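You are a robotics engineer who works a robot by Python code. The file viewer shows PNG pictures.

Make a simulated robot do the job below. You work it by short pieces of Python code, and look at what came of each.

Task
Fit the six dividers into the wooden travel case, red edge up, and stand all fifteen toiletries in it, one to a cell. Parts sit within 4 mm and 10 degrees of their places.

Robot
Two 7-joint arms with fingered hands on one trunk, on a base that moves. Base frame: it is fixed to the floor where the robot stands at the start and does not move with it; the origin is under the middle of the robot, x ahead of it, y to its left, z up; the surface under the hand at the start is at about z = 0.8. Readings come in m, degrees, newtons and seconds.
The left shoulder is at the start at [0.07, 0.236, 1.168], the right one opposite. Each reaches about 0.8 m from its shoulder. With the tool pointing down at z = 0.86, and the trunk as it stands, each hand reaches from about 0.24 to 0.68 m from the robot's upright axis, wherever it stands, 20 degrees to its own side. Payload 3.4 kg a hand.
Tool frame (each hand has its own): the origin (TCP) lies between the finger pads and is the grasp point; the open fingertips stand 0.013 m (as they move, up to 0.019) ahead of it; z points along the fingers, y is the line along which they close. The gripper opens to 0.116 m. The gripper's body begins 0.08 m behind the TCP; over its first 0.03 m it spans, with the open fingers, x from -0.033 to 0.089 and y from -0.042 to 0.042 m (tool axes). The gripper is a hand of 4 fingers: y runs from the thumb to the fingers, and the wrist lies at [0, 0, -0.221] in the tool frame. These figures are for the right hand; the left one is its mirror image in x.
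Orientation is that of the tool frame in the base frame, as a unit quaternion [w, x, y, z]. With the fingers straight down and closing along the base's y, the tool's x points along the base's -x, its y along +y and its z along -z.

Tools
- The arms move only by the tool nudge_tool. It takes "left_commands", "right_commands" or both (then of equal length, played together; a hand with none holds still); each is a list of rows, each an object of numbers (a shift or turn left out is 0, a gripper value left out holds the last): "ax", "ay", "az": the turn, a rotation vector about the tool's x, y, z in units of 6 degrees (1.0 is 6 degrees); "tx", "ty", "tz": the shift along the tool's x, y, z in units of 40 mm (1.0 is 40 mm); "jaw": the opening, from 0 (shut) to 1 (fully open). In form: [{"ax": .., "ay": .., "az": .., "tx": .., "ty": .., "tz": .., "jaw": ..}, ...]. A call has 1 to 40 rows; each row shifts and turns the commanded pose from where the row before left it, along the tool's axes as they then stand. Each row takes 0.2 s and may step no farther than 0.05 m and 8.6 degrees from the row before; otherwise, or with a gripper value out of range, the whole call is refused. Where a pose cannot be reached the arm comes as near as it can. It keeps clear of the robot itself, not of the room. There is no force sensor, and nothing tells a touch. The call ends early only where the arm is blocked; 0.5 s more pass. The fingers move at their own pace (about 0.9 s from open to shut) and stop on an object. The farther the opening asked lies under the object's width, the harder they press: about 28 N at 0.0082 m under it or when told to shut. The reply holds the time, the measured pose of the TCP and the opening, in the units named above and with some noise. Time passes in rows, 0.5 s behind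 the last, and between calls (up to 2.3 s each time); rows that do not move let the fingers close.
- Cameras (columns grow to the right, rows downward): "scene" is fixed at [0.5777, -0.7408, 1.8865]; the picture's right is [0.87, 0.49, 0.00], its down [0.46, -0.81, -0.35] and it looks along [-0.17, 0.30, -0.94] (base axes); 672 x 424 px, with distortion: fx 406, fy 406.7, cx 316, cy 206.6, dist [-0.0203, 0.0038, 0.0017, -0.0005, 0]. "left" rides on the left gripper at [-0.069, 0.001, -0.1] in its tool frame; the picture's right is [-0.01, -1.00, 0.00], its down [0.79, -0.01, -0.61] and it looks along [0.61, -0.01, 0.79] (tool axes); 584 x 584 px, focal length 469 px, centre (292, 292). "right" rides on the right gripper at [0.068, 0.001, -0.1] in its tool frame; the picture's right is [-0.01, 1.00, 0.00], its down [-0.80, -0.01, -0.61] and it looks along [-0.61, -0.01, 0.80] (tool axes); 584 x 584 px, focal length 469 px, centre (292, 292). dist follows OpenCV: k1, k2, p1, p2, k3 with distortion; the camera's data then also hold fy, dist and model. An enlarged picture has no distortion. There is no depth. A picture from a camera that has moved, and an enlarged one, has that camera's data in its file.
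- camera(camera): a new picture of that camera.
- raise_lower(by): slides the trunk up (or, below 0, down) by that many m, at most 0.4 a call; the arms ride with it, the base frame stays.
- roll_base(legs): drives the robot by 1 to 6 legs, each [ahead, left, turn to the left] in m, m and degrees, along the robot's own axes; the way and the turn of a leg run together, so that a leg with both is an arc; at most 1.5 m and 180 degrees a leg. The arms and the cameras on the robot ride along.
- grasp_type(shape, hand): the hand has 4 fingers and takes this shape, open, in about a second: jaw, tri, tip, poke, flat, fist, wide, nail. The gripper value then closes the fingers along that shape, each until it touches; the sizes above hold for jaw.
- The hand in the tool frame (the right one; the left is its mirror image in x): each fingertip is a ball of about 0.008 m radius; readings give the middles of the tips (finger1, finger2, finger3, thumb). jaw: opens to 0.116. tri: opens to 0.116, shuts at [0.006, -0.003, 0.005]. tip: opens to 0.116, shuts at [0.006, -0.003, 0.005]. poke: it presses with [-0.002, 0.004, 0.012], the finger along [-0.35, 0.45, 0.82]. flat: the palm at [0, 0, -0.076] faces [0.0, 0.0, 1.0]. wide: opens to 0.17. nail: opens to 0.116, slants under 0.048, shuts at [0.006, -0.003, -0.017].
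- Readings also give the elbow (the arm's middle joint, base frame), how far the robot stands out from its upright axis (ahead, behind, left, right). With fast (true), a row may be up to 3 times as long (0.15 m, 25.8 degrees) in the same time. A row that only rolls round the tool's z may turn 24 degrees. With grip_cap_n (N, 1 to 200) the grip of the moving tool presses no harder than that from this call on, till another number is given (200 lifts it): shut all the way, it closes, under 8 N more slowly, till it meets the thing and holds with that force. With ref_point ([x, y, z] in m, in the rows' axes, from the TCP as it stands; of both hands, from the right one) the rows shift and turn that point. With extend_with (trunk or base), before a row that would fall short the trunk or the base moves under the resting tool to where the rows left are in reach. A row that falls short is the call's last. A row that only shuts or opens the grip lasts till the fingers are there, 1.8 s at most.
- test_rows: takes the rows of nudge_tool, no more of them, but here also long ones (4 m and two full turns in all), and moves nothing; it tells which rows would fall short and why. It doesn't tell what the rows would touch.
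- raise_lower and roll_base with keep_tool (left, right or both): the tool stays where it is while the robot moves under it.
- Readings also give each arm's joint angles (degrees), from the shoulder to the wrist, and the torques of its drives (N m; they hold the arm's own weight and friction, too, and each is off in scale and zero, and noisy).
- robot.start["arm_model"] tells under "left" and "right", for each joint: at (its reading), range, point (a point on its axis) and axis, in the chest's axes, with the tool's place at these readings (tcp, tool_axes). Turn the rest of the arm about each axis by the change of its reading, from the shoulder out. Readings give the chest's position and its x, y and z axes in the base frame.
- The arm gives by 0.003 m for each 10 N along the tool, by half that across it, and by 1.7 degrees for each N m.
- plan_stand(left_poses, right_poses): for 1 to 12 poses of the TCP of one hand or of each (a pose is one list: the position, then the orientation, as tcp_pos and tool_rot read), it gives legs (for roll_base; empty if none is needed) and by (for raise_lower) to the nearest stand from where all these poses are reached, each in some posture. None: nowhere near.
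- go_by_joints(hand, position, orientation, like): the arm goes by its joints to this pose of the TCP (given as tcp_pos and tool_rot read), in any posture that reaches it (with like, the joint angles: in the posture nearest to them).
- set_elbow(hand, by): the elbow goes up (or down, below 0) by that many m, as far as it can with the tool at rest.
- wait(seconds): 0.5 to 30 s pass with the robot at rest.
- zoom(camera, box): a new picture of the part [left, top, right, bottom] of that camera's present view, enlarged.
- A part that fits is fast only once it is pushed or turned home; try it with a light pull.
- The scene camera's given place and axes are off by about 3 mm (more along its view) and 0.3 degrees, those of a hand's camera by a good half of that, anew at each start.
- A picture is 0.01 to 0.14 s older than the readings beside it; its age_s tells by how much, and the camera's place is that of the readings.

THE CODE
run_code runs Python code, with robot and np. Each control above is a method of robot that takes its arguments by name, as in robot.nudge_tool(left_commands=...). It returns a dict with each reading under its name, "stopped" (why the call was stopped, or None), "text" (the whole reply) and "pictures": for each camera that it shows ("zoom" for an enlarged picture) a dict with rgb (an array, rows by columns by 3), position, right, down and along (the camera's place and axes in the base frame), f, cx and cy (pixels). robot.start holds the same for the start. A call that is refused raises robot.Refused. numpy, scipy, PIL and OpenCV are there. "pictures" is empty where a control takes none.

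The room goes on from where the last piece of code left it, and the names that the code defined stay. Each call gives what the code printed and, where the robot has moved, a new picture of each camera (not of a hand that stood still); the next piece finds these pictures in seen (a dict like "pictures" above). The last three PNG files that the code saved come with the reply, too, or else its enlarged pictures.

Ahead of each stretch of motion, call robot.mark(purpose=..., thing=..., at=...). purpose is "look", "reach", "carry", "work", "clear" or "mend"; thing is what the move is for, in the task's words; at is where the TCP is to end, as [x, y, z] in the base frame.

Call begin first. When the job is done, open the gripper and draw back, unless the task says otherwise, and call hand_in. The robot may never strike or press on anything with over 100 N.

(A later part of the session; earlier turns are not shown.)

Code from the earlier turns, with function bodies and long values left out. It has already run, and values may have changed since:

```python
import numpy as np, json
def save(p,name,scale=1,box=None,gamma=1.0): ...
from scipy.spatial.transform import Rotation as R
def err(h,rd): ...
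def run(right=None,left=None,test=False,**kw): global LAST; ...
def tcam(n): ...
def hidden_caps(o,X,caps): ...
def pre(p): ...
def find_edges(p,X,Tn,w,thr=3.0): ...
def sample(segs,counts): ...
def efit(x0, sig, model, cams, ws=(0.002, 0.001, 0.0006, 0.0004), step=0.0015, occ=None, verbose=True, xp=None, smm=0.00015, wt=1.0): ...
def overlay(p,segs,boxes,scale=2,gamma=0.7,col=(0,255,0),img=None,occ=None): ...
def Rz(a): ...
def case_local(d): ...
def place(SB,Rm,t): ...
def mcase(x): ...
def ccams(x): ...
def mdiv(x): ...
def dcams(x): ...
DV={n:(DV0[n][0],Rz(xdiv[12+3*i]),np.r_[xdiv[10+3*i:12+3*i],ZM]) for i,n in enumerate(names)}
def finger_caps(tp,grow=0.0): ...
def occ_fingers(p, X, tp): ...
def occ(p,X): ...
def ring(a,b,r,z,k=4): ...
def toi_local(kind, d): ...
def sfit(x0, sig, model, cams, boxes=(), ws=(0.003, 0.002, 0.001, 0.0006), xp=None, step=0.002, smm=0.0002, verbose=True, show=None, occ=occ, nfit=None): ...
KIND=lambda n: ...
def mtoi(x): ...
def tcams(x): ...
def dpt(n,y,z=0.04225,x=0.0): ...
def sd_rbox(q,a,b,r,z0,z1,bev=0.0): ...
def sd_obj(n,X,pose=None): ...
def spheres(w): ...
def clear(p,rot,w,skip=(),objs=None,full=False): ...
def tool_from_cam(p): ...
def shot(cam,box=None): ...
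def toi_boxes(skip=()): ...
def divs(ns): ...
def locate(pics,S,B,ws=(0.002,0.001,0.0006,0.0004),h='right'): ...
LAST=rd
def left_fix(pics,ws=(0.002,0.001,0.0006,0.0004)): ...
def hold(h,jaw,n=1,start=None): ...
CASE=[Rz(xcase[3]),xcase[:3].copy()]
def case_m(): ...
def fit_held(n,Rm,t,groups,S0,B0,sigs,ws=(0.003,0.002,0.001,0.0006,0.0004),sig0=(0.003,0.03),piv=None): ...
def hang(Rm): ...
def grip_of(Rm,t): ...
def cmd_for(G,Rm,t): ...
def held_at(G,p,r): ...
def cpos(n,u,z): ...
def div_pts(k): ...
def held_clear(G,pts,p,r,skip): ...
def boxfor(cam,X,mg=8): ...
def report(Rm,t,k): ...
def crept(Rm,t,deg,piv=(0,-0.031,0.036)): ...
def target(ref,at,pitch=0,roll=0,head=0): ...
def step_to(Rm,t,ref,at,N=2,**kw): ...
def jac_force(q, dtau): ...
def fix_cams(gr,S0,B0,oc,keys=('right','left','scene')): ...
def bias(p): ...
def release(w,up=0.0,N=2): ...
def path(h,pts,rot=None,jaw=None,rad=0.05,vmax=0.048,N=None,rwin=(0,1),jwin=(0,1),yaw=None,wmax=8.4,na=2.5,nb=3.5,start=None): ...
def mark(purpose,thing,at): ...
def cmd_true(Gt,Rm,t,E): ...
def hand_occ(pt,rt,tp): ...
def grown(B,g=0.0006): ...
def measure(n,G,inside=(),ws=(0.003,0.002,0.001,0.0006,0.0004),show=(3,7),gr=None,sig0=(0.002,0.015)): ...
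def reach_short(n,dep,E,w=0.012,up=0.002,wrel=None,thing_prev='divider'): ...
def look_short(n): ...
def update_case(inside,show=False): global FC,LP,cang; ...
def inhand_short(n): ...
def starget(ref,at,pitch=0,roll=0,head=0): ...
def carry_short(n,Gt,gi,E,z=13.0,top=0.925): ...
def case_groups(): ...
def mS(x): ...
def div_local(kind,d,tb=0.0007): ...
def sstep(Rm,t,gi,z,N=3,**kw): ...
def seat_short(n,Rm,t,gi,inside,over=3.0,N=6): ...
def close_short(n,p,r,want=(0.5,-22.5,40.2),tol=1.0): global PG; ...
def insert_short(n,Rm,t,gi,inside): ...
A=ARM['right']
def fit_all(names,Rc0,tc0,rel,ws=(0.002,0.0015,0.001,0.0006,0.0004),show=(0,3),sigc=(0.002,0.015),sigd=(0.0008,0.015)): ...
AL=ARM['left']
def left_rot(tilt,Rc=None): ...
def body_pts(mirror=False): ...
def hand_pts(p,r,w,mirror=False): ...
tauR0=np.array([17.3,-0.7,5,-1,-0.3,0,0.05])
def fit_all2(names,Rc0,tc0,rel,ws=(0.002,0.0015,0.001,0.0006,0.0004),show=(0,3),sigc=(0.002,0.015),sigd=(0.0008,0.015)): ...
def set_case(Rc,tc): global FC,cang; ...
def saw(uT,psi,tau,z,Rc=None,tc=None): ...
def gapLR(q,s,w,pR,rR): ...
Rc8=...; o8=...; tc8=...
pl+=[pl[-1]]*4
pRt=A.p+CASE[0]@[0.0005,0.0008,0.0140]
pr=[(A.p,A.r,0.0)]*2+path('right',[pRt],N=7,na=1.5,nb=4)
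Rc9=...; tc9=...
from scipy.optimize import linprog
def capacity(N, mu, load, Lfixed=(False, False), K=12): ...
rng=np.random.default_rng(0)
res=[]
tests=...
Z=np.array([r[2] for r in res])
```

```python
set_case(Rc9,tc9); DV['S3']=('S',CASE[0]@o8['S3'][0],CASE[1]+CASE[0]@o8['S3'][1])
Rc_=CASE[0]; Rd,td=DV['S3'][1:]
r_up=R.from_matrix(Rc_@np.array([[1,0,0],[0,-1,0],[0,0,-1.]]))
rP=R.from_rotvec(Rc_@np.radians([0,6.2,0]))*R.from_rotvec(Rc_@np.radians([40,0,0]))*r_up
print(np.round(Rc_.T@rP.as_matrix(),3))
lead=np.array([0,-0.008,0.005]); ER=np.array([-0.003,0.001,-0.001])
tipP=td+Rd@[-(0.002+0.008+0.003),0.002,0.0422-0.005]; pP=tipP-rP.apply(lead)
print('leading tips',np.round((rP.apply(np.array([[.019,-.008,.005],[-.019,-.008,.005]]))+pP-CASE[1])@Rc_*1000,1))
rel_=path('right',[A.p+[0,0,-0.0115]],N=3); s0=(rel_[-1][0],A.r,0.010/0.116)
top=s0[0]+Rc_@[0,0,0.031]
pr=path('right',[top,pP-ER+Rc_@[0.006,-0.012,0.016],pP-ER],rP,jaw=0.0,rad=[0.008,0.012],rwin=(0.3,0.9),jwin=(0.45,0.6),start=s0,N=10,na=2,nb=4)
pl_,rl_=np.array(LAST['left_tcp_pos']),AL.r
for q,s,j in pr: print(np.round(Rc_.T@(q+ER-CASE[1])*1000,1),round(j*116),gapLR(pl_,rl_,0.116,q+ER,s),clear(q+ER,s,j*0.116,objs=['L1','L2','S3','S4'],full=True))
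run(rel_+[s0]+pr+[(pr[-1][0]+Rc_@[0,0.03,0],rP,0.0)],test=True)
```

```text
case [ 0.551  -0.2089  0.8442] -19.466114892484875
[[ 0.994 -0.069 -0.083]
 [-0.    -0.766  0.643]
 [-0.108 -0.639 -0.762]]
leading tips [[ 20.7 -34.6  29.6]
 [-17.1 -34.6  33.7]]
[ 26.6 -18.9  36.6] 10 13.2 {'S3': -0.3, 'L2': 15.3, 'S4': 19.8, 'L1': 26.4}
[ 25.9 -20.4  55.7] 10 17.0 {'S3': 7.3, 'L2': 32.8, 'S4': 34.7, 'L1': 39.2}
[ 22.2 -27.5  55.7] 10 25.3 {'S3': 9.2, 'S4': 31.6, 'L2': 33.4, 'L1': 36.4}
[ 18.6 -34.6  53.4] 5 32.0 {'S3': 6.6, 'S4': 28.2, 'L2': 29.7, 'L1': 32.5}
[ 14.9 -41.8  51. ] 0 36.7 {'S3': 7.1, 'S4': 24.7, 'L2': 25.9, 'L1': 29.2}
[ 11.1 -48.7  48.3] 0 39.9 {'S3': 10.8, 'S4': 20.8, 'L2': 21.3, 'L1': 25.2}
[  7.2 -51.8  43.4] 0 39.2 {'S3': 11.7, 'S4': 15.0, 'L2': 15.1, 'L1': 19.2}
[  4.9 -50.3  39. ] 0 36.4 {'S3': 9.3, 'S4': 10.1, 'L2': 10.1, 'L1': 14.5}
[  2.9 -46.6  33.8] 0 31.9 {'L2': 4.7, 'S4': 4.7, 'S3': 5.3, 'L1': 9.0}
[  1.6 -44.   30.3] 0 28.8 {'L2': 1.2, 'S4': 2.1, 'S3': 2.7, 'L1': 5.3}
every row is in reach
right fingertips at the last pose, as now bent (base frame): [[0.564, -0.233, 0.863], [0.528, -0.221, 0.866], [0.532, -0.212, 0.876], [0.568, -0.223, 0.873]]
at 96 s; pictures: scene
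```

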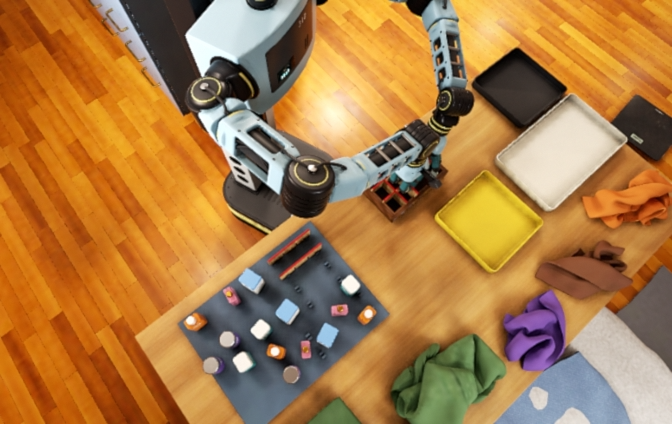

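```python
rP=R.from_rotvec(Rc_@np.radians([0,6.2,0]))*R.from_rotvec(Rc_@np.radians([33,0,0]))*r_up
tipP=td+Rd@[-(0.002+0.008+0.003),0.022,0.0422-0.0045]; pP=tipP-rP.apply(lead)
print('leading tips',np.round((rP.apply(np.array([[.019,-.008,.005],[-.019,-.008,.005]]))+pP-CASE[1])@Rc_*1000,1))
top=s0[0]+Rc_@[0,0.0005,0.033]
pr=path('right',[top,pP-ER+Rc_@[0.008,-0.008,0.018],pP-ER],rP,jaw=0.0,rad=[0.008,0.012],rwin=(0.3,0.9),jwin=(0.4,0.55),start=s0,N=10,na=2,nb=4)
ok=True
for q,s,j in pr:
    c=clear(q+ER,s,j*0.116,objs=['L1','L2','S3','S4'],full=True); g=gapLR(pl_,rl_,0.116,q+ER,s); print(np.round(Rc_.T@(q+ER-CASE[1])*1000,1),round(j*116),g,c); ok&=g>8 and min(c.values())>-0.5
if ok:
    mark('mend','short divider',pP); run(rel_+[s0]+pr)
    print(np.round((A.r.apply(np.array(LAST['right_fingertips']))+np.array(LAST['right_tcp_pos'])-CASE[1])@Rc_*1000,1),err('left',LAST))
    save(shot('left')['rgb'],'a',1.5,gamma=0.7); save(shot('right')['rgb'],'b',1.5,gamma=0.8)
```

```text
leading tips [[  0.8 -34.8  32.2]
 [-36.9 -34.8  36.3]]
[ 26.6 -18.8  35.4] 10 13.1 {'S3': -0.4, 'L2': 14.3, 'S4': 19.1, 'L1': 25.7}
[ 25.7 -19.3  57.4] 10 15.5 {'S3': 8.5, 'L2': 34.6, 'S4': 36.8, 'L1': 40.7}
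[ 18.6 -25.8  58.7] 9 21.4 {'S3': 11.3, 'S4': 35.5, 'L2': 36.4, 'L1': 37.7}
[ 11.4 -32.5  57. ] 2 26.1 {'S3': 8.5, 'L2': 32.4, 'S4': 33.3, 'L1': 33.7}
[  4.1 -39.1  55.4] 0 29.2 {'S3': 8.2, 'L2': 29.5, 'S4': 29.8, 'L1': 30.7}
[ -3.1 -45.7  53.6] 0 30.7 {'S3': 10.5, 'S4': 26.5, 'L2': 27.0, 'L1': 28.6}
[ -9.7 -49.2  49.4] 0 30.0 {'S3': 10.7, 'S4': 21.5, 'L2': 23.8, 'L1': 24.8}
[-13.3 -48.7  44.5] 0 27.3 {'S3': 8.2, 'S4': 16.0, 'L2': 20.6, 'L1': 20.9}
[-16.6 -45.7  37.4] 0 20.8 {'S3': 4.2, 'S4': 8.7, 'L1': 15.7, 'L2': 17.3}
[-18.1 -44.2  34.1] 0 17.8 {'S3': 2.2, 'S4': 5.7, 'L1': 13.8, 'L2': 16.4}
right rows 14 t 100.8 cmd [ 0.5223 -0.2455  0.8793] err mm [-2.2  1.3 -2. ] deg [-0.3  -0.15  0.2 ] open 0.0 q [85.9, 49.0, -104.7, 111.2, -86.3, 43.0, -12.0] tau [14.14, -0.78, 4.4, 1.01, 0.2, -0.58, 0.04]
[[  1.  -45.3  25.5]
 [-36.9 -46.2  29.4]
 [-36.4 -37.9  34. ]
 [  1.  -39.3  30.6]] (array([-2.1794, -0.8516, 14.3995]), array([-0.4914, -0.847 , -0.1503]))
at 101 s; pictures: scene, right, a.png, b.png
```

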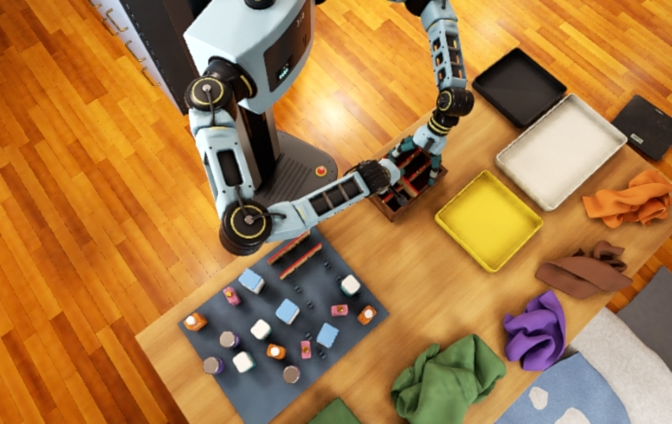

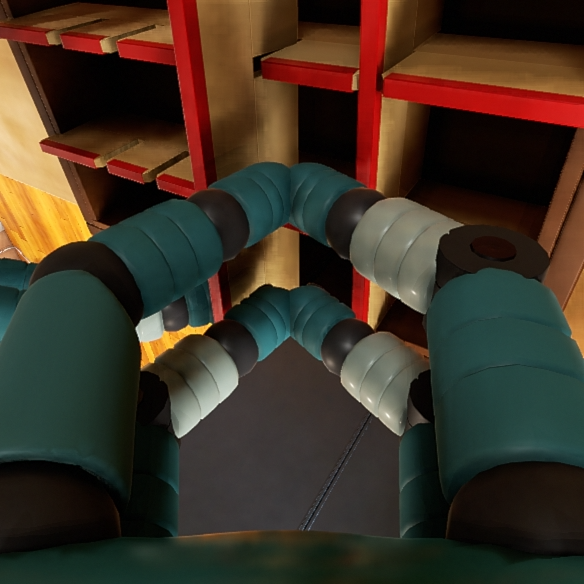

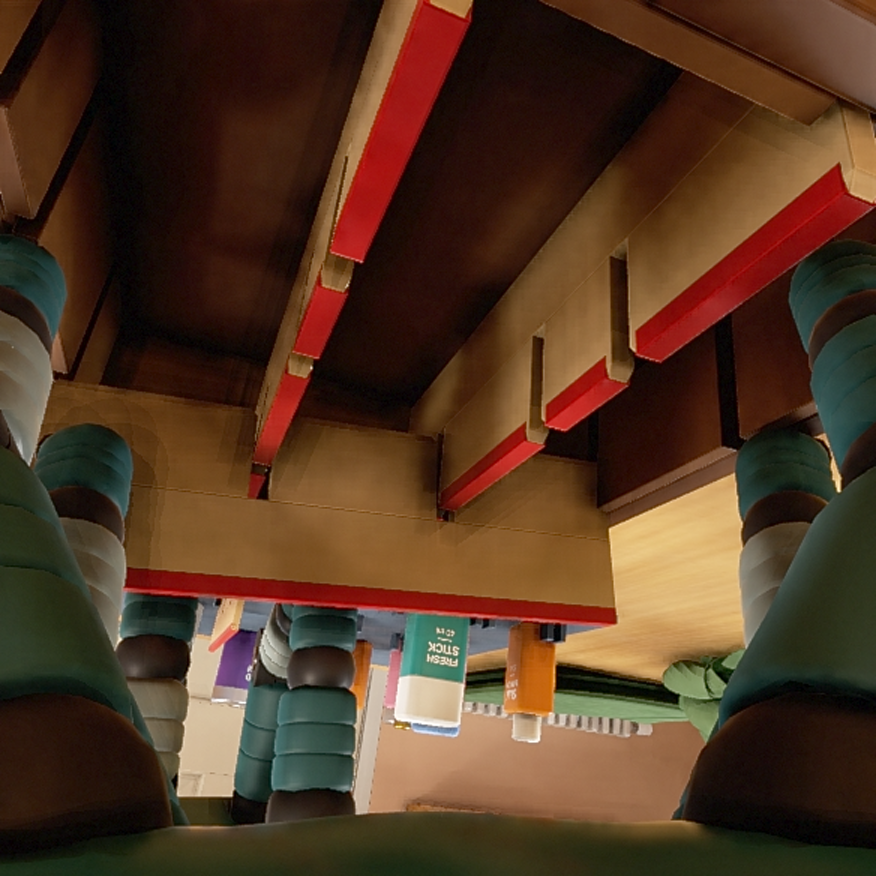

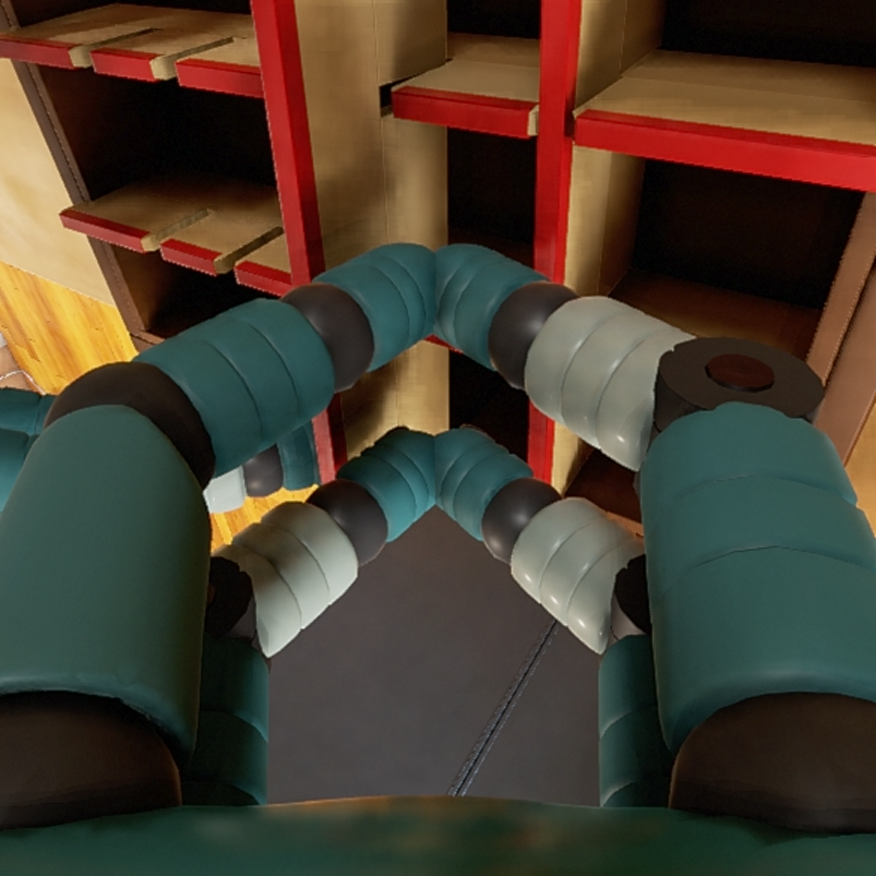

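```python
ref=shot('left',[60,230,440,430]); tauR1=np.array(LAST['right_joint torques'])
pRt=A.p+Rc_@[0,0.026,0.003]; pLt=AL.p+Rc_@[0,-0.0055,-0.002]
pr=path('right',[pRt],N=7,na=1,nb=4); pl=[(AL.p,AL.r,1.0)]*2+path('left',[pLt],N=5,na=1,nb=3)
mark('mend','short divider',pRt); run(pr,pl)
def state():
    print('force',jac_force(LAST['right_joint angles'],np.array(LAST['right_joint torques'])-tauR1)@CASE[0])
    print(np.round((A.r.apply(np.array(LAST['right_fingertips']))+np.array(LAST['right_tcp_pos'])-CASE[1])@CASE[0]*1000,1),LAST['right_fingertips'])
    print(np.round((AL.r.apply(np.array(LAST['left_fingertips']))+np.array(LAST['left_tcp_pos'])-CASE[1])@CASE[0]*1000,1))
    now=shot('left',[60,230,440,430]); save(np.concatenate([ref['rgb'],now['rgb']],0),'a',1.7,gamma=0.6); save(shot('right')['rgb'],'b',1.5,gamma=0.8)
state()
```

```text
right rows 7 t 102.8 cmd [ 0.5309 -0.221   0.8823] err mm [-4.  -8.6 -1.1] deg [-0.65  0.01 -0.48] open 0.0 q [86.2, 45.1, -104.2, 109.1, -87.4, 43.7, -8.3] tau [17.04, -8.19, 9.47, 4.62, 1.29, -5.25, -0.16]
left rows 7 t 102.8 cmd [ 0.5632 -0.1813  0.8381] err mm [-0.   0.6 16.6] deg [-0.07 -0.71  0.04] open 0.1144 q [75.0, 28.5, -90.6, 82.3, -79.1, 62.7, 50.1] tau [-2.01, -4.65, -5.18, 0.62, -0.73, 0.43, 0.31]
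force [  3.105  -24.1797  -0.8822]
[[  2.  -32.1  24.8]
 [-35.3 -31.8  28.8]
 [-35.2 -29.6  37.1]
 [  3.3 -28.8  34.4]] [[0.0191, 0.0093, 0.0061], [-0.0185, 0.0091, 0.0063], [-0.0192, 0.0028, 0.0006], [0.0193, 0.0013, -0.0002]]
[[-64.8  21.4   6.5]
 [-52.  -10.1  23.6]
 [ 71.5  36.2   6.6]
 [ 56.1  67.4 -10.3]]
at 103 s; pictures: scene, right, a.png, b.png
```

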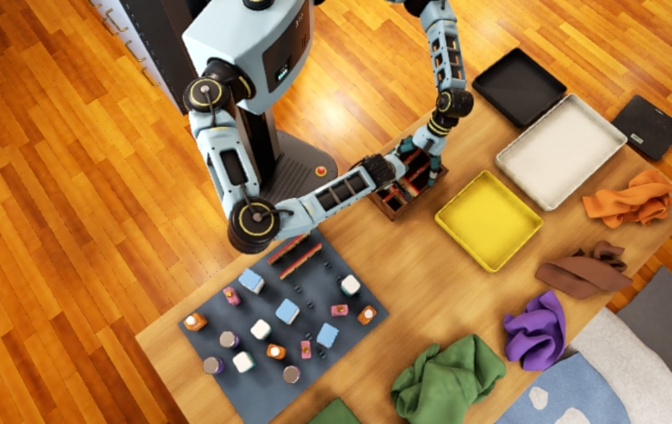

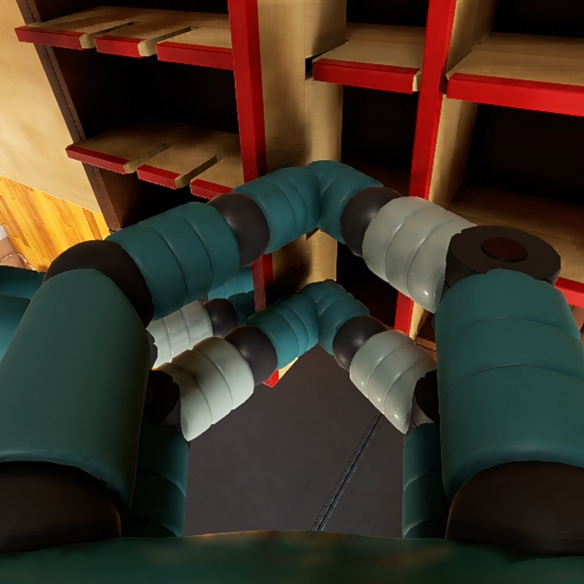

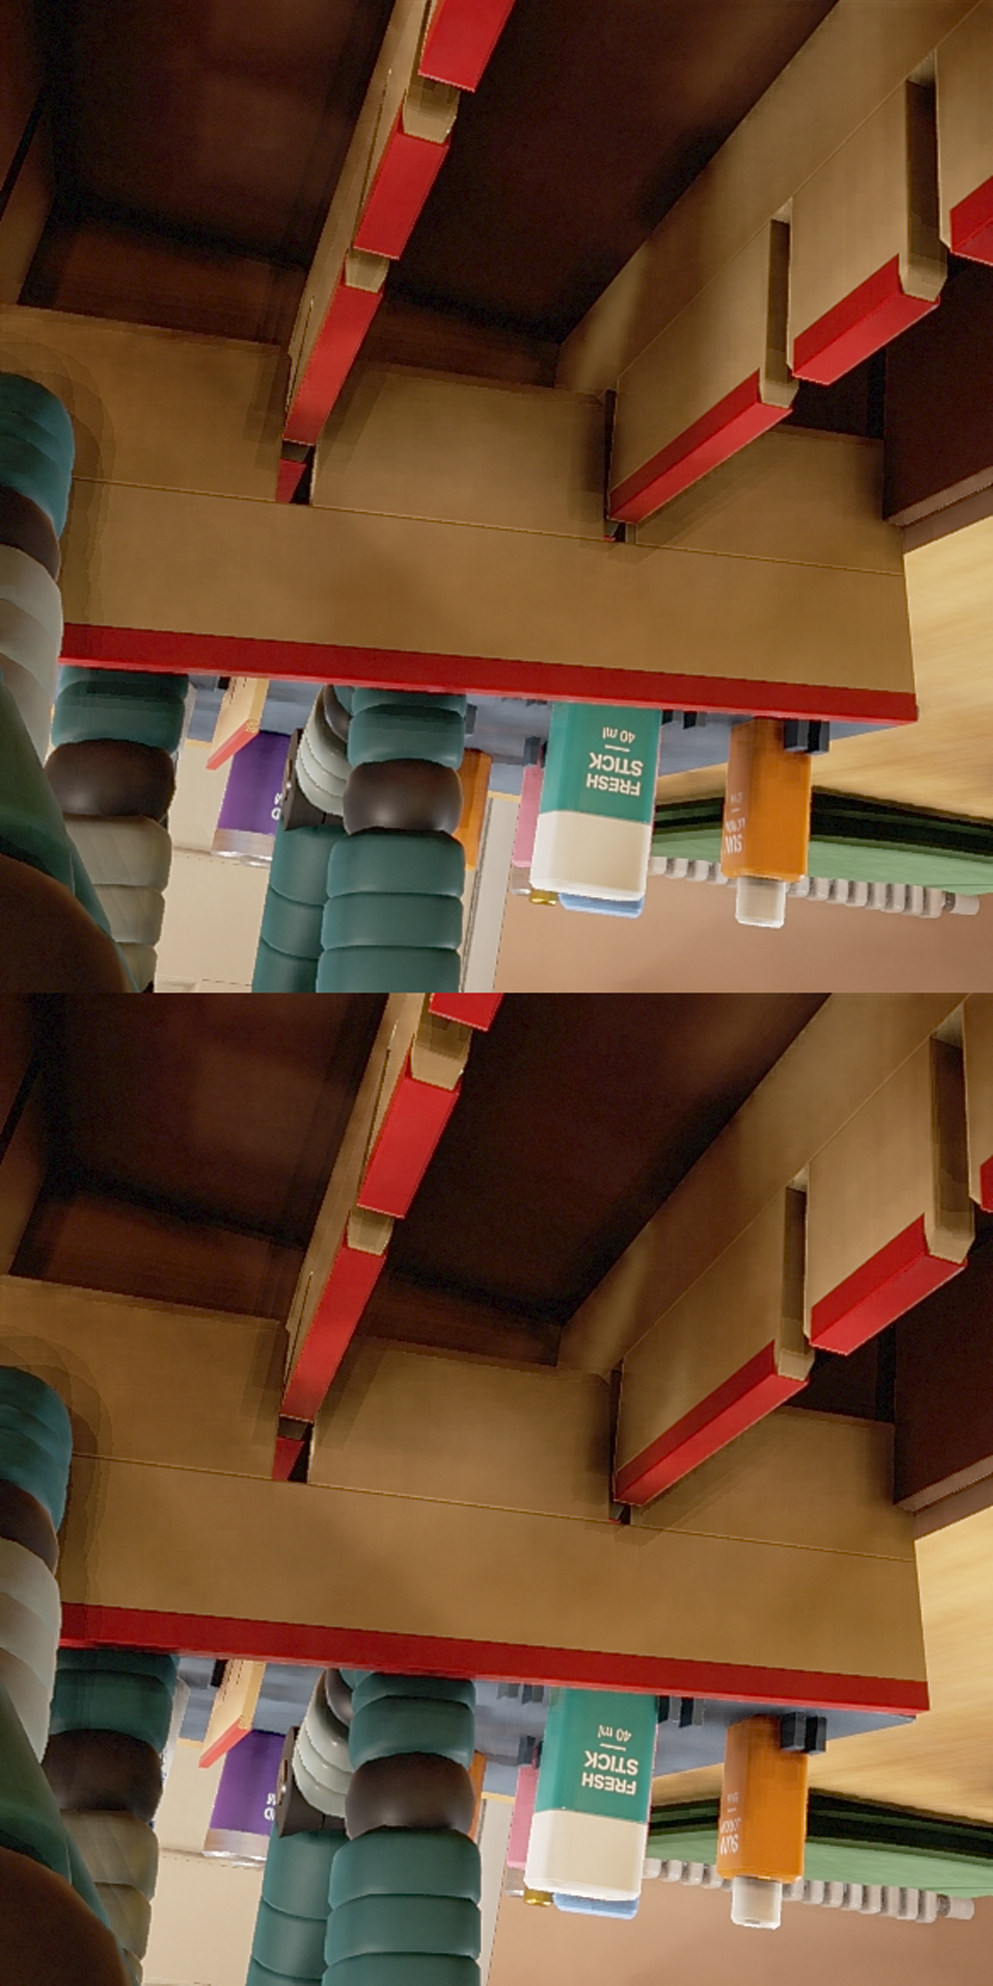

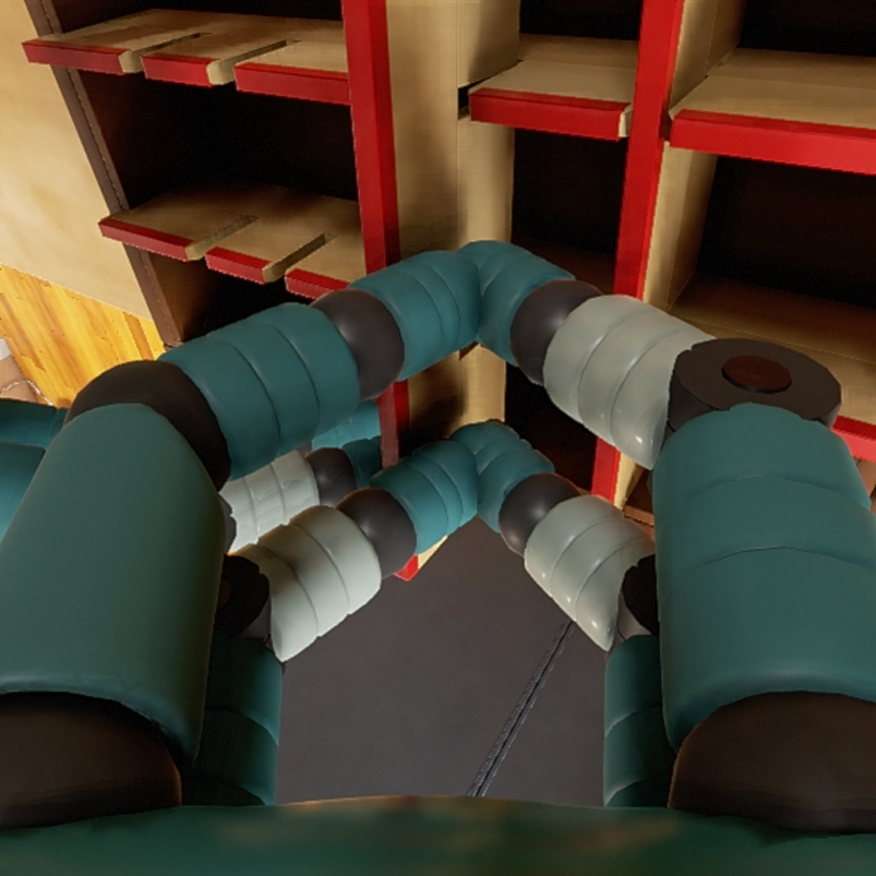

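```python
def meas_all(rel,Rc=None,tc=None,show=(0,3)):
    Rc=CASE[0] if Rc is None else Rc; tc=CASE[1] if tc is None else tc
    base={n:rel[n] for n in rel}
    Rc,tc,o,C=fit_all2(list(base),Rc,tc,base,ws=(0.003,0.002,0.0015,0.001),show=(),sigc=(0.0015,0.008),sigd=(0.00005,0.0005))
    Rc,tc,o,C=fit_all2(list(base),Rc,tc,base,ws=(0.002,0.0012,0.0008,0.0005),show=show,sigc=(0.0005,0.003),sigd=(0.0004,0.01))
    tipsW=AL.r.apply(np.array(LAST['left_fingertips']))+np.array(LAST['left_tcp_pos'])
    p0=shot('left'); A0=np.c_[p0['right'],p0['down'],p0['along']]; A1=np.c_[C[3]['right'],C[3]['down'],C[3]['along']]
    print('left tips',np.round(((tipsW-p0['position'])@A0@A1.T+C[3]['position']-tc)@Rc*1000,1).tolist())
    return Rc,tc,o,C
RcA,tcA,oA,CA=meas_all(o8)
```

```text
fit [(406, 0.1), (119, 0.11), (9, 0.31), (500, 0.09), (209, 0.06), (267, 0.19), (260, 0.14)]
case shift (n,u,z) [0.18 2.1  0.13] rot [ 0.    0.11 -0.04] cams [-0.3  2.2  0.2 -0.5  1.4  0.6  1.6 -0.   1.3  0.1  1.5 -1. ]
  L1 bottom ends [-22.8 100.2 -31.8] [-22.9 -99.9 -31.9] pitch,lean,head [ 0.02 -1.31 -0.04]
  L2 bottom ends [ 22.  100.2 -31.7] [  22.  -100.   -31.6] pitch,lean,head [-0.04 -1.62  0.01]
  S4 bottom ends [-69.4 -53.2 -32.1] [ 68.8 -53.2 -32.2] pitch,lean,head [ 0.04 -0.01 90.02]
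  S3 bottom ends [-69.1 -22.    2. ] [ 68.3 -20.8 -13. ] pitch,lean,head [ 6.27  0.27 90.5 ]
 true-cmd [-5.3  -8.8  -0.13] [-0.67  0.2  -0.48]
fit [(275, 0.17), (73, 0.1), (9, 0.17), (488, 0.08), (211, 0.05), (269, 0.17), (259, 0.12)]
case shift (n,u,z) [0.21 2.03 0.3 ] rot [-0.08  0.07 -0.06] cams [ 0.4  0.7  0.5  1.4 -3.9 -0.6  1.4  0.   1.2 -0.9  2.6 -1.1]
  L1 bottom ends [-23.  100.4 -31.5] [-22.8 -99.8 -32. ] pitch,lean,head [ 0.14 -1.33  0.04]
  L2 bottom ends [ 21.9 100.  -31.9] [  22.  -100.1  -31.5] pitch,lean,head [-0.09 -1.81  0.02]
  S4 bottom ends [-69.5 -53.4 -31. ] [ 68.7 -52.9 -32.7] pitch,lean,head [ 0.71 -0.35 90.21]
  S3 bottom ends [-69.2 -21.7   2.1] [ 68.2 -20.5 -13. ] pitch,lean,head [ 6.27  0.31 90.51]
 true-cmd [-4.06 -8.58 -1.28] [-0.43  0.08 -0.68]
left tips [[-63.0, 18.6, 5.5], [-50.2, -12.9, 22.6], [73.2, 34.0, 5.8], [57.7, 65.0, -11.1]]
at 103 s; pictures: a.png, b.png
```

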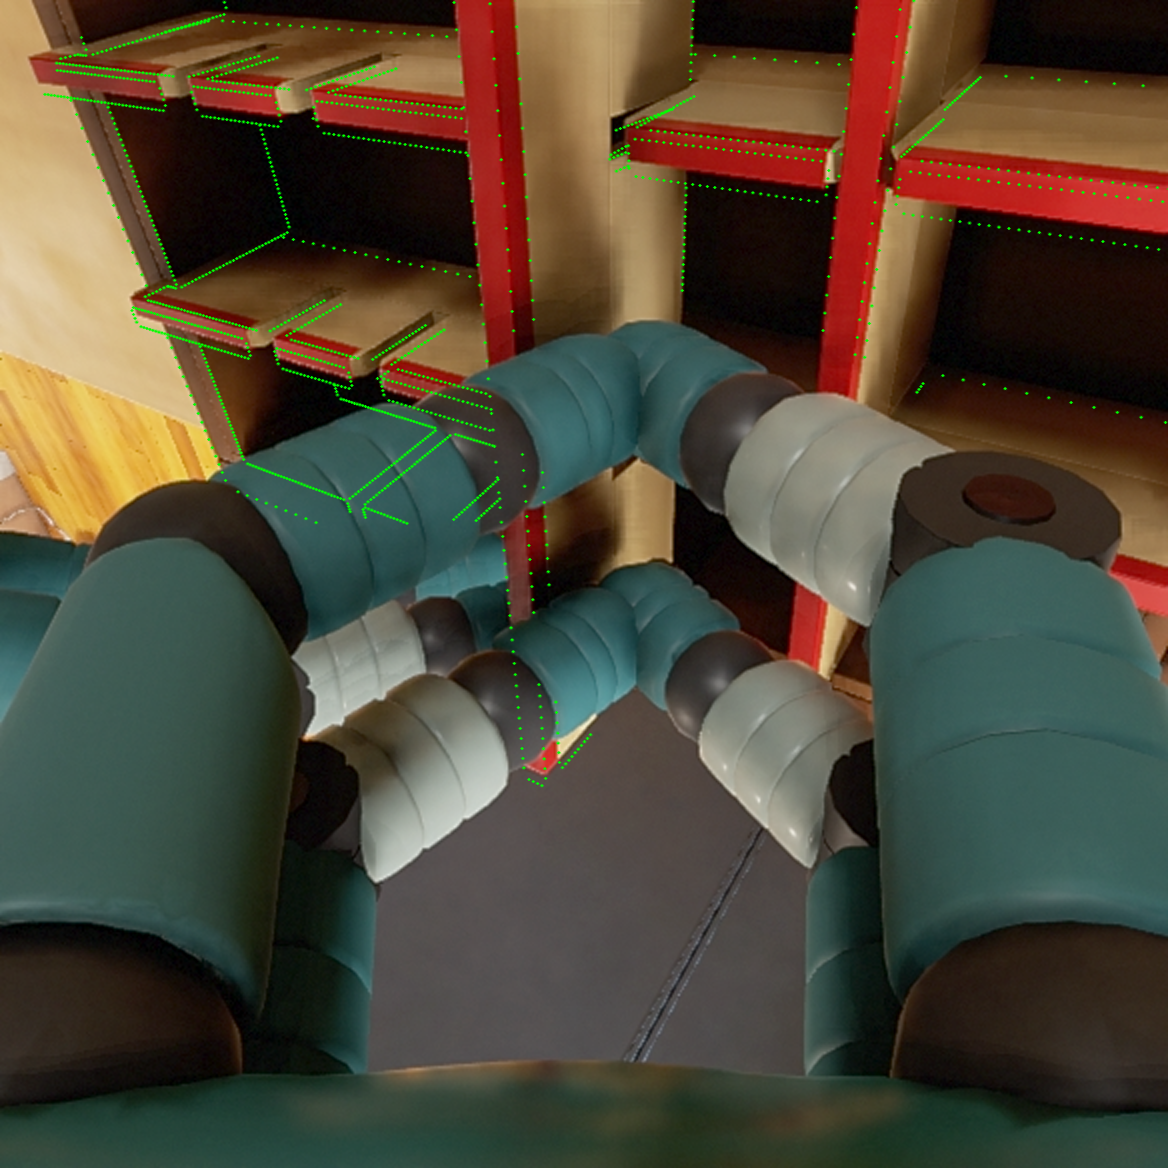

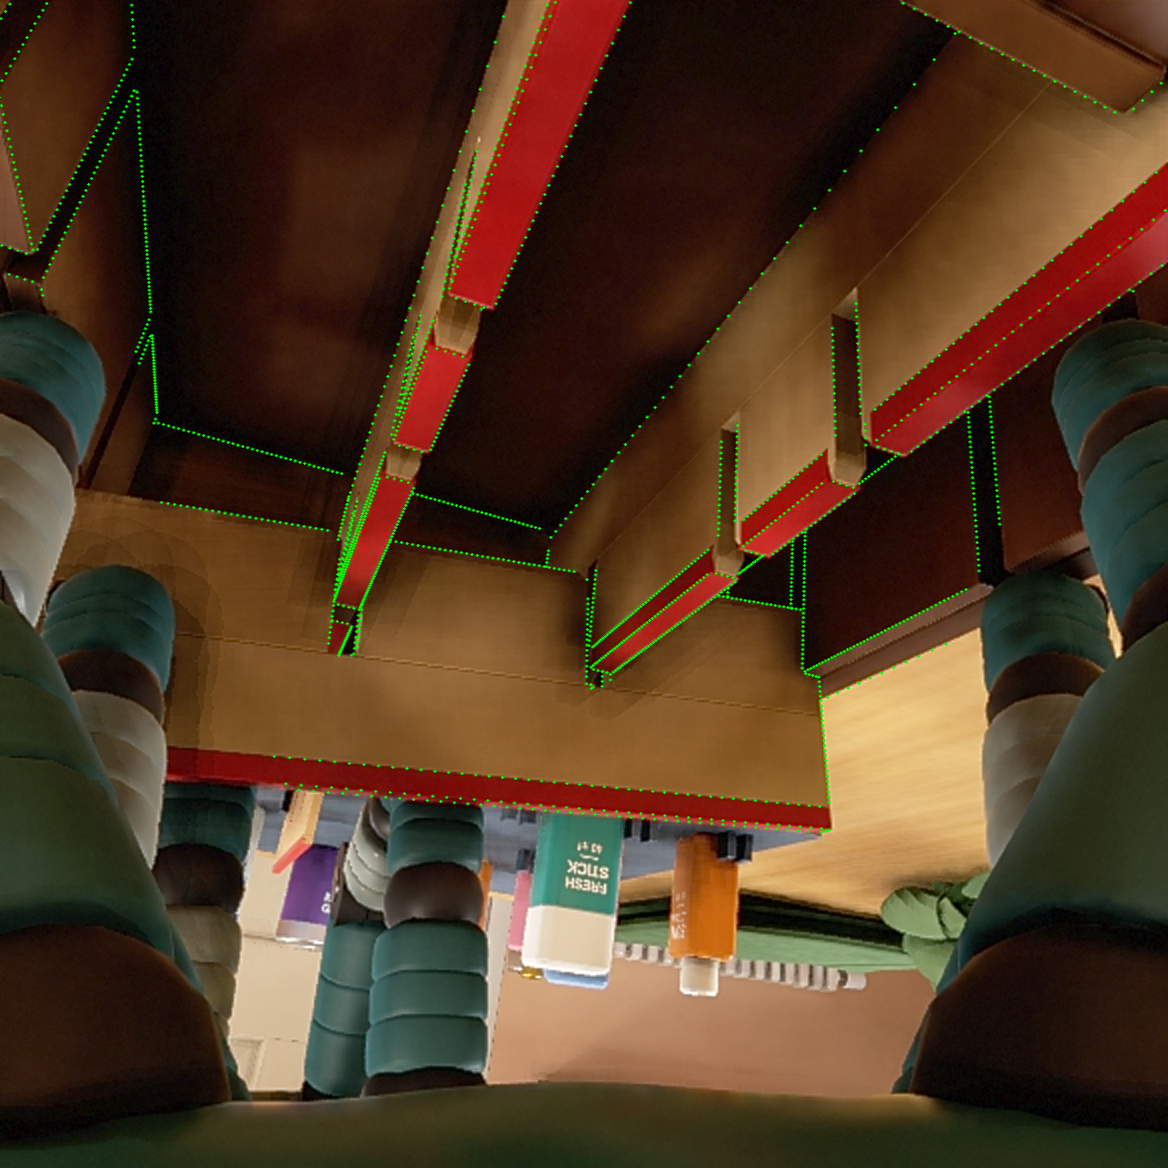

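```python
set_case(RcA,tcA); DV['S3']=('S',CASE[0]@o8['S3'][0],CASE[1]+CASE[0]@o8['S3'][1]); Rc_=CASE[0]; Rd,td=DV['S3'][1:]
rG=R.from_matrix(Rd@np.array([[0,-1,0],[-1,0,0],[0,0,-1.]])); print(np.round(Rc_.T@rG.as_matrix(),3))
gG=td+Rd@[0,-0.0425,0.0422-0.012+0.005]; ER=np.array([-0.0022,0.0008,0.0])
print('tips',np.round((rG.apply(np.array([[.019,0,.005],[-.019,0,.005]]))+gG-CASE[1])@Rc_*1000,1))
zG=rG.apply([0,0,-1])
p1=A.p+Rc_@[0,-0.024,0.0]
pr=path('right',[p1,p1+Rc_@[0.004,-0.002,0.026],gG-ER+zG*0.028,gG-ER],rG,jaw=0.013/0.116,rad=[0.006,0.015,0.012],rwin=(0.25,0.75),jwin=(0.35,0.55),N=13,na=2,nb=4)
qh,sh_=saw(0.0355,22,28,0.0095,Rc_,CASE[1]); qh=qh+Rc_@[-0.0008,0,0]; EL=np.array([-0.002,0.0008,0.0])
pl=[(AL.p,AL.r,1.0)]+path('left',[AL.p+Rc_@[0,0.005,0.0],AL.p+Rc_@[-0.001,0.006,0.021],qh-EL],sh_,rad=0.002,N=6); pl+=[pl[-1]]*(len(pr)-len(pl))
print('left goes',np.round((qh-EL-AL.p)@Rc_*1000,1))
ok=True
for i,(q,s,j) in enumerate(pr):
    c=clear(q+ER,s,j*0.116,objs=['L1','L2','S3','S4'],full=True); g=gapLR(qh,sh_,0.116,q+ER,s); print(np.round(Rc_.T@(q+ER-CASE[1])*1000,1),round(j*116),g,c); ok&=g>6 and (min(c.values())>0.5 or i<2)
if ok:
    mark('mend','short divider',gG); run(pr,pl); RcB,tcB,oB,CB=meas_all(o8)
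```

```text
case [ 0.5519 -0.207   0.8442] -19.526394212481947
[[ 0.994  0.008 -0.109]
 [ 0.009 -1.     0.004]
 [-0.109 -0.005 -0.994]]
tips [[ 64.  -21.1  17.8]
 [ 26.3 -21.4  21.9]]
left goes [-1.   9.8 20. ]
[-17.4 -26.4  38.1] 0 8.6 {'S3': -5.4, 'S4': 15.6, 'L1': 16.7, 'L2': 18.3}
[-17.  -44.   41.2] 0 23.6 {'S3': 2.8, 'S4': 12.7, 'L1': 19.2, 'L2': 20.1}
[-14.  -45.3  56.1] 0 30.9 {'S3': 12.9, 'S4': 27.6, 'L2': 31.2, 'L1': 32.6}
[ -7.5 -43.6  61.6] 1 33.8 {'S3': 16.9, 'S4': 33.2, 'L2': 34.4, 'L1': 37.2}
[  0.9 -40.5  61.5] 5 34.9 {'S3': 16.2, 'S4': 32.9, 'L2': 32.9, 'L1': 36.8}
[  9.  -37.2  60. ] 10 35.3 {'S3': 14.8, 'S4': 31.4, 'L2': 31.5, 'L1': 36.4}
[ 17.2 -33.9  58.5] 13 36.0 {'S3': 13.5, 'S4': 30.5, 'L2': 31.9, 'L1': 38.0}
[ 25.4 -30.7  57. ] 13 35.4 {'S3': 12.1, 'S4': 30.4, 'L2': 34.5, 'L1': 41.5}
[ 33.6 -27.4  55.5] 13 31.5 {'S3': 11.2, 'S4': 30.6, 'L2': 34.0, 'L1': 46.0}
[ 44.3 -23.   51.7] 13 29.5 {'S3': 10.1, 'S4': 29.1, 'L2': 30.6, 'L1': 51.5}
[ 47.1 -21.3  37.2] 13 23.8 {'S3': 4.4, 'L2': 16.4, 'S4': 17.3, 'L1': 45.8}
[ 46.  -21.2  27.9] 13 21.9 {'S3': 4.4, 'L2': 7.0, 'S4': 10.9, 'L1': 41.3}
[ 45.7 -21.2  24.8] 13 21.2 {'L2': 3.9, 'S3': 4.4, 'S4': 9.2, 'L1': 40.1}
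right rows 13 t 106.9 cmd [ 0.5901 -0.2431  0.869 ] err mm [-1.1  0.7 -2.2] deg [-0.08 -0.28  0.03] open 0.0126 q [92.1, 16.5, -107.7, 73.4, -77.1, 75.6, -16.7] tau [19.32, -0.2, 4.08, -0.46, 0.18, -0.08, 0.07]
left rows 13 t 106.9 cmd [ 0.5656 -0.1718  0.8581] err mm [-1.   1.   0.2] deg [-0.02 -0.04  0.04] open 0.1154 q [75.9, 29.8, -90.3, 84.2, -78.7, 64.0, 50.8] tau [13.64, -0.47, 6.31, 0.4, 0.15, -0.02, 0.25]
fit [(250, 0.13), (41, 0.11), (162, 0.1), (554, 0.12), (205, 0.13), (26, 0.21), (117, 0.15)]
case shift (n,u,z) [-1.06 -0.07  0.28] rot [-0.11 -0.04  0.31] cams [ 1.8  0.3 -0.4 -1.9  0.6  0.8  0.4 -0.9  1.4  1.2  3.1  1.4]
  L1 bottom ends [-22.8 100.3 -31.9] [-22.9 -99.9 -31.9] pitch,lean,head [ 0.02 -1.31 -0.05]
  L2 bottom ends [ 22.1 100.1 -31.5] [  22.  -100.   -31.5] pitch,lean,head [-0.02 -1.61 -0.02]
  S4 bottom ends [-69.4 -53.2 -32. ] [ 68.8 -53.2 -32.2] pitch,lean,head [ 0.04 -0.01 90.03]
  S3 bottom ends [-69.1 -22.    2.1] [ 68.3 -20.8 -13. ] pitch,lean,head [ 6.26  0.25 90.51]
 true-cmd [-2.36  1.68 -0.77] [-0.23 -0.12  0.02]
fit [(248, 0.09), (47, 0.09), (157, 0.07), (546, 0.09), (202, 0.06), (25, 0.2), (114, 0.11)]
case shift (n,u,z) [-1.06 -0.06  0.17] rot [-0.06  0.05  0.3 ] cams [ 1.2  0.5 -0.7 -0.6  3.1  0.6  0.5 -0.9  1.3  0.5  2.1  1.5]
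  L1 bottom ends [-22.7 100.4 -31.8] [-23.  -99.8 -31.8] pitch,lean,head [ 0.01 -1.25 -0.06]
  L2 bottom ends [ 22.1 100.1 -31.3] [  22.  -100.   -31.2] pitch,lean,head [-0.01 -1.49 -0.02]
  S4 bottom ends [-69.4 -53.4 -31.9] [ 68.8 -53.1 -31.7] pitch,lean,head [-0.08  0.03 90.11]
  S3 bottom ends [-69.2 -22.1   2. ] [ 68.3 -20.5 -11.9] pitch,lean,head [ 5.8   0.06 90.65]
 true-cmd [-2.11  1.87 -0.51] [-0.35 -0.16  0.12]
left tips [[-66.0, 29.4, 8.7], [-52.5, -1.8, 25.7], [70.4, 42.3, 8.6], [57.0, 73.5, -8.6]]
at 107 s; pictures: scene, right, left, a.png, b.png
```

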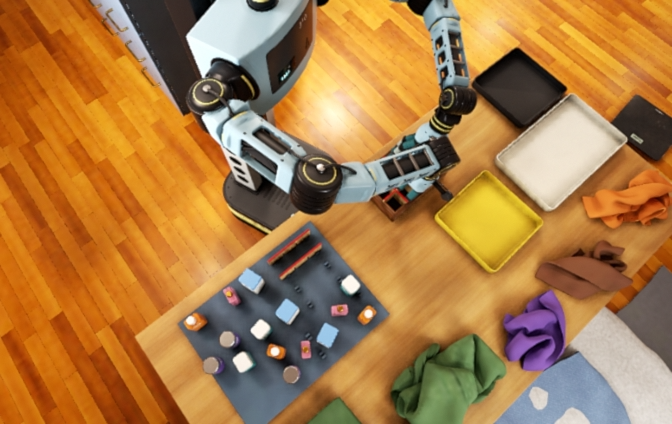

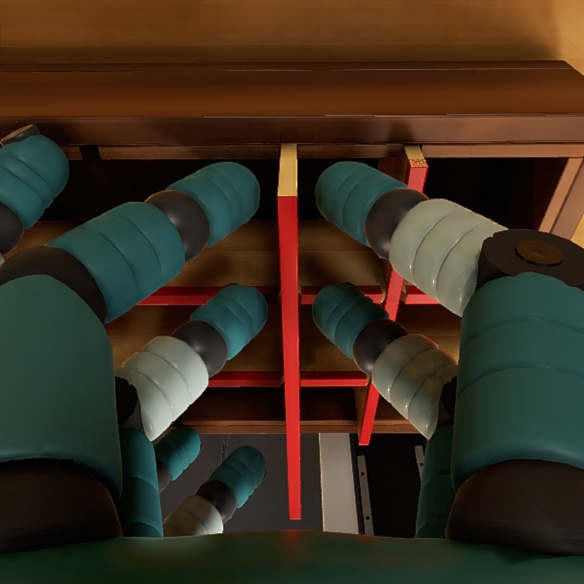

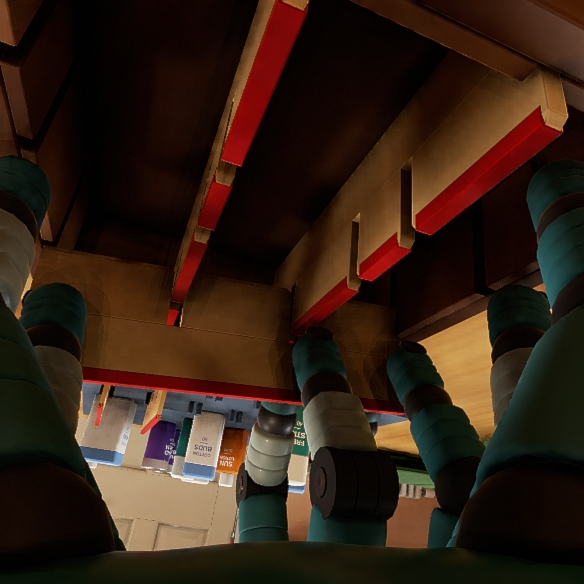

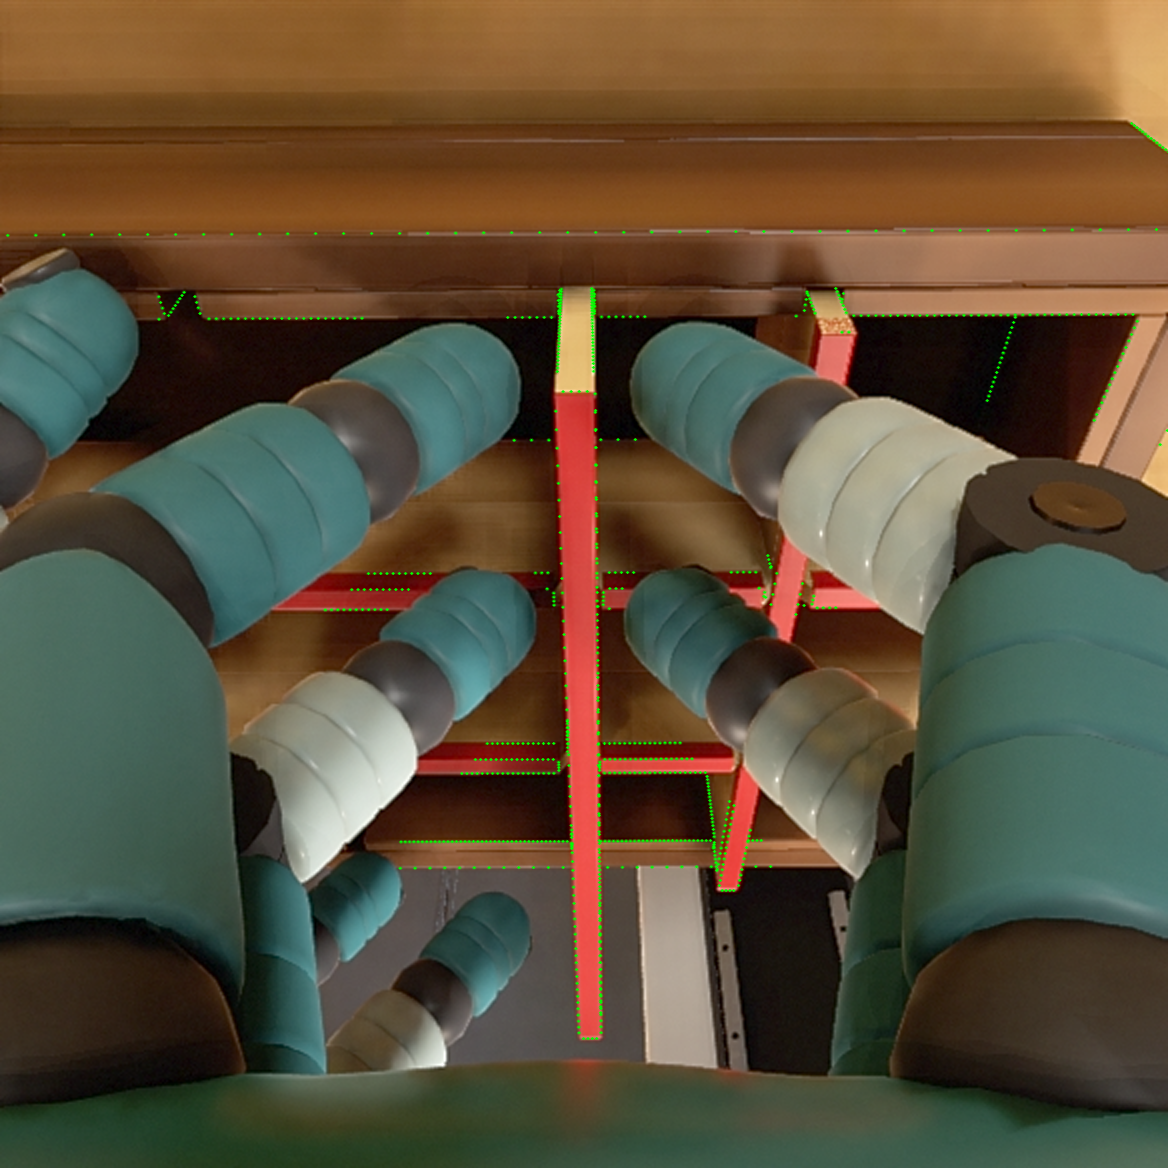

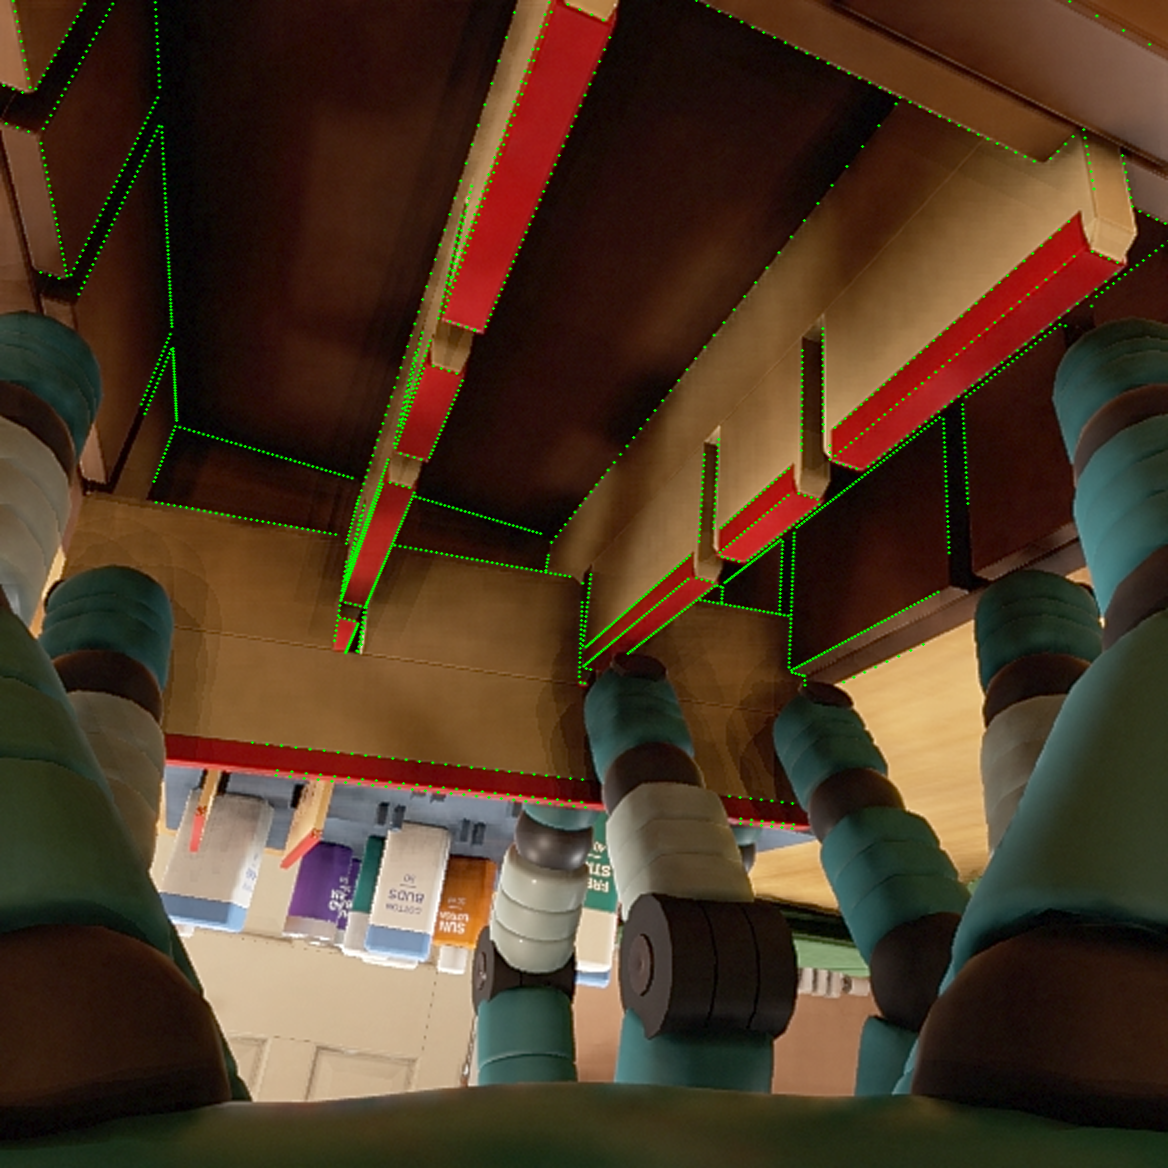

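```python
set_case(RcB,tcB); Rc_=CASE[0]; tauR1=np.array(LAST['right_joint torques'])
pl=path('left',[AL.p+Rc_@[-0.0038,-0.001,-0.0005],AL.p+Rc_@[-0.0042,-0.001,-0.0225]],rad=0.001,N=6,na=2.5,nb=2.5)
pRt=A.p+Rc_@[0.0008,0,0.0150]; rRt=R.from_rotvec(Rc_@np.radians([0,-1.5,0]))*A.r
pr=[(A.p,A.r,0.0)]*4+path('right',[pRt],rRt,jaw=0.0,N=7,na=1.5,nb=4,start=(A.p,A.r,0.0)); pl+=[pl[-1]]*(len(pr)-len(pl))
mark('mend','short divider',pRt); run(pr,pl)
print('force',jac_force(LAST['right_joint angles'],np.array(LAST['right_joint torques'])-tauR1)@CASE[0],LAST['right_fingertips'],LAST['left_fingertips'])
save(shot('left')['rgb'],'a',1.5,gamma=0.7); save(shot('right')['rgb'],'b',1.5,gamma=0.8)
```

```text
case [ 0.5509 -0.2067  0.8442] -19.2251668133758
right rows 11 t 109.6 cmd [ 0.5908 -0.2434  0.884 ] err mm [-5.2  0.8 -2. ] deg [-0.38 -0.13  0.17] open 0.0012 q [93.6, 17.0, -107.6, 74.8, -77.6, 76.4, -15.7] tau [19.12, -1.11, 4.36, -0.27, 0.68, 0.03, 0.04]
left rows 11 t 109.6 cmd [ 0.5613 -0.1714  0.8356] err mm [-3.9  0.4 17.5] deg [-0.71 -1.56  0.37] open 0.116 q [74.8, 30.8, -90.6, 85.4, -80.1, 61.7, 50.5] tau [-3.68, 0.97, -9.06, -4.33, -2.83, 1.86, 0.47]
force [ 1.9104 -0.119  -0.814 ] [[0.019, 0.0068, 0.0038], [-0.0185, 0.0067, 0.0041], [-0.0188, -0.006, 0.004], [0.0189, -0.0056, 0.0031]] [[-0.0184, 0.0689, 0.0028], [0.019, 0.0659, 0.0041], [0.0186, -0.0682, 0.0044], [-0.0188, -0.0661, 0.0048]]
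at 110 s; pictures: scene, right, left, a.png, b.png
```

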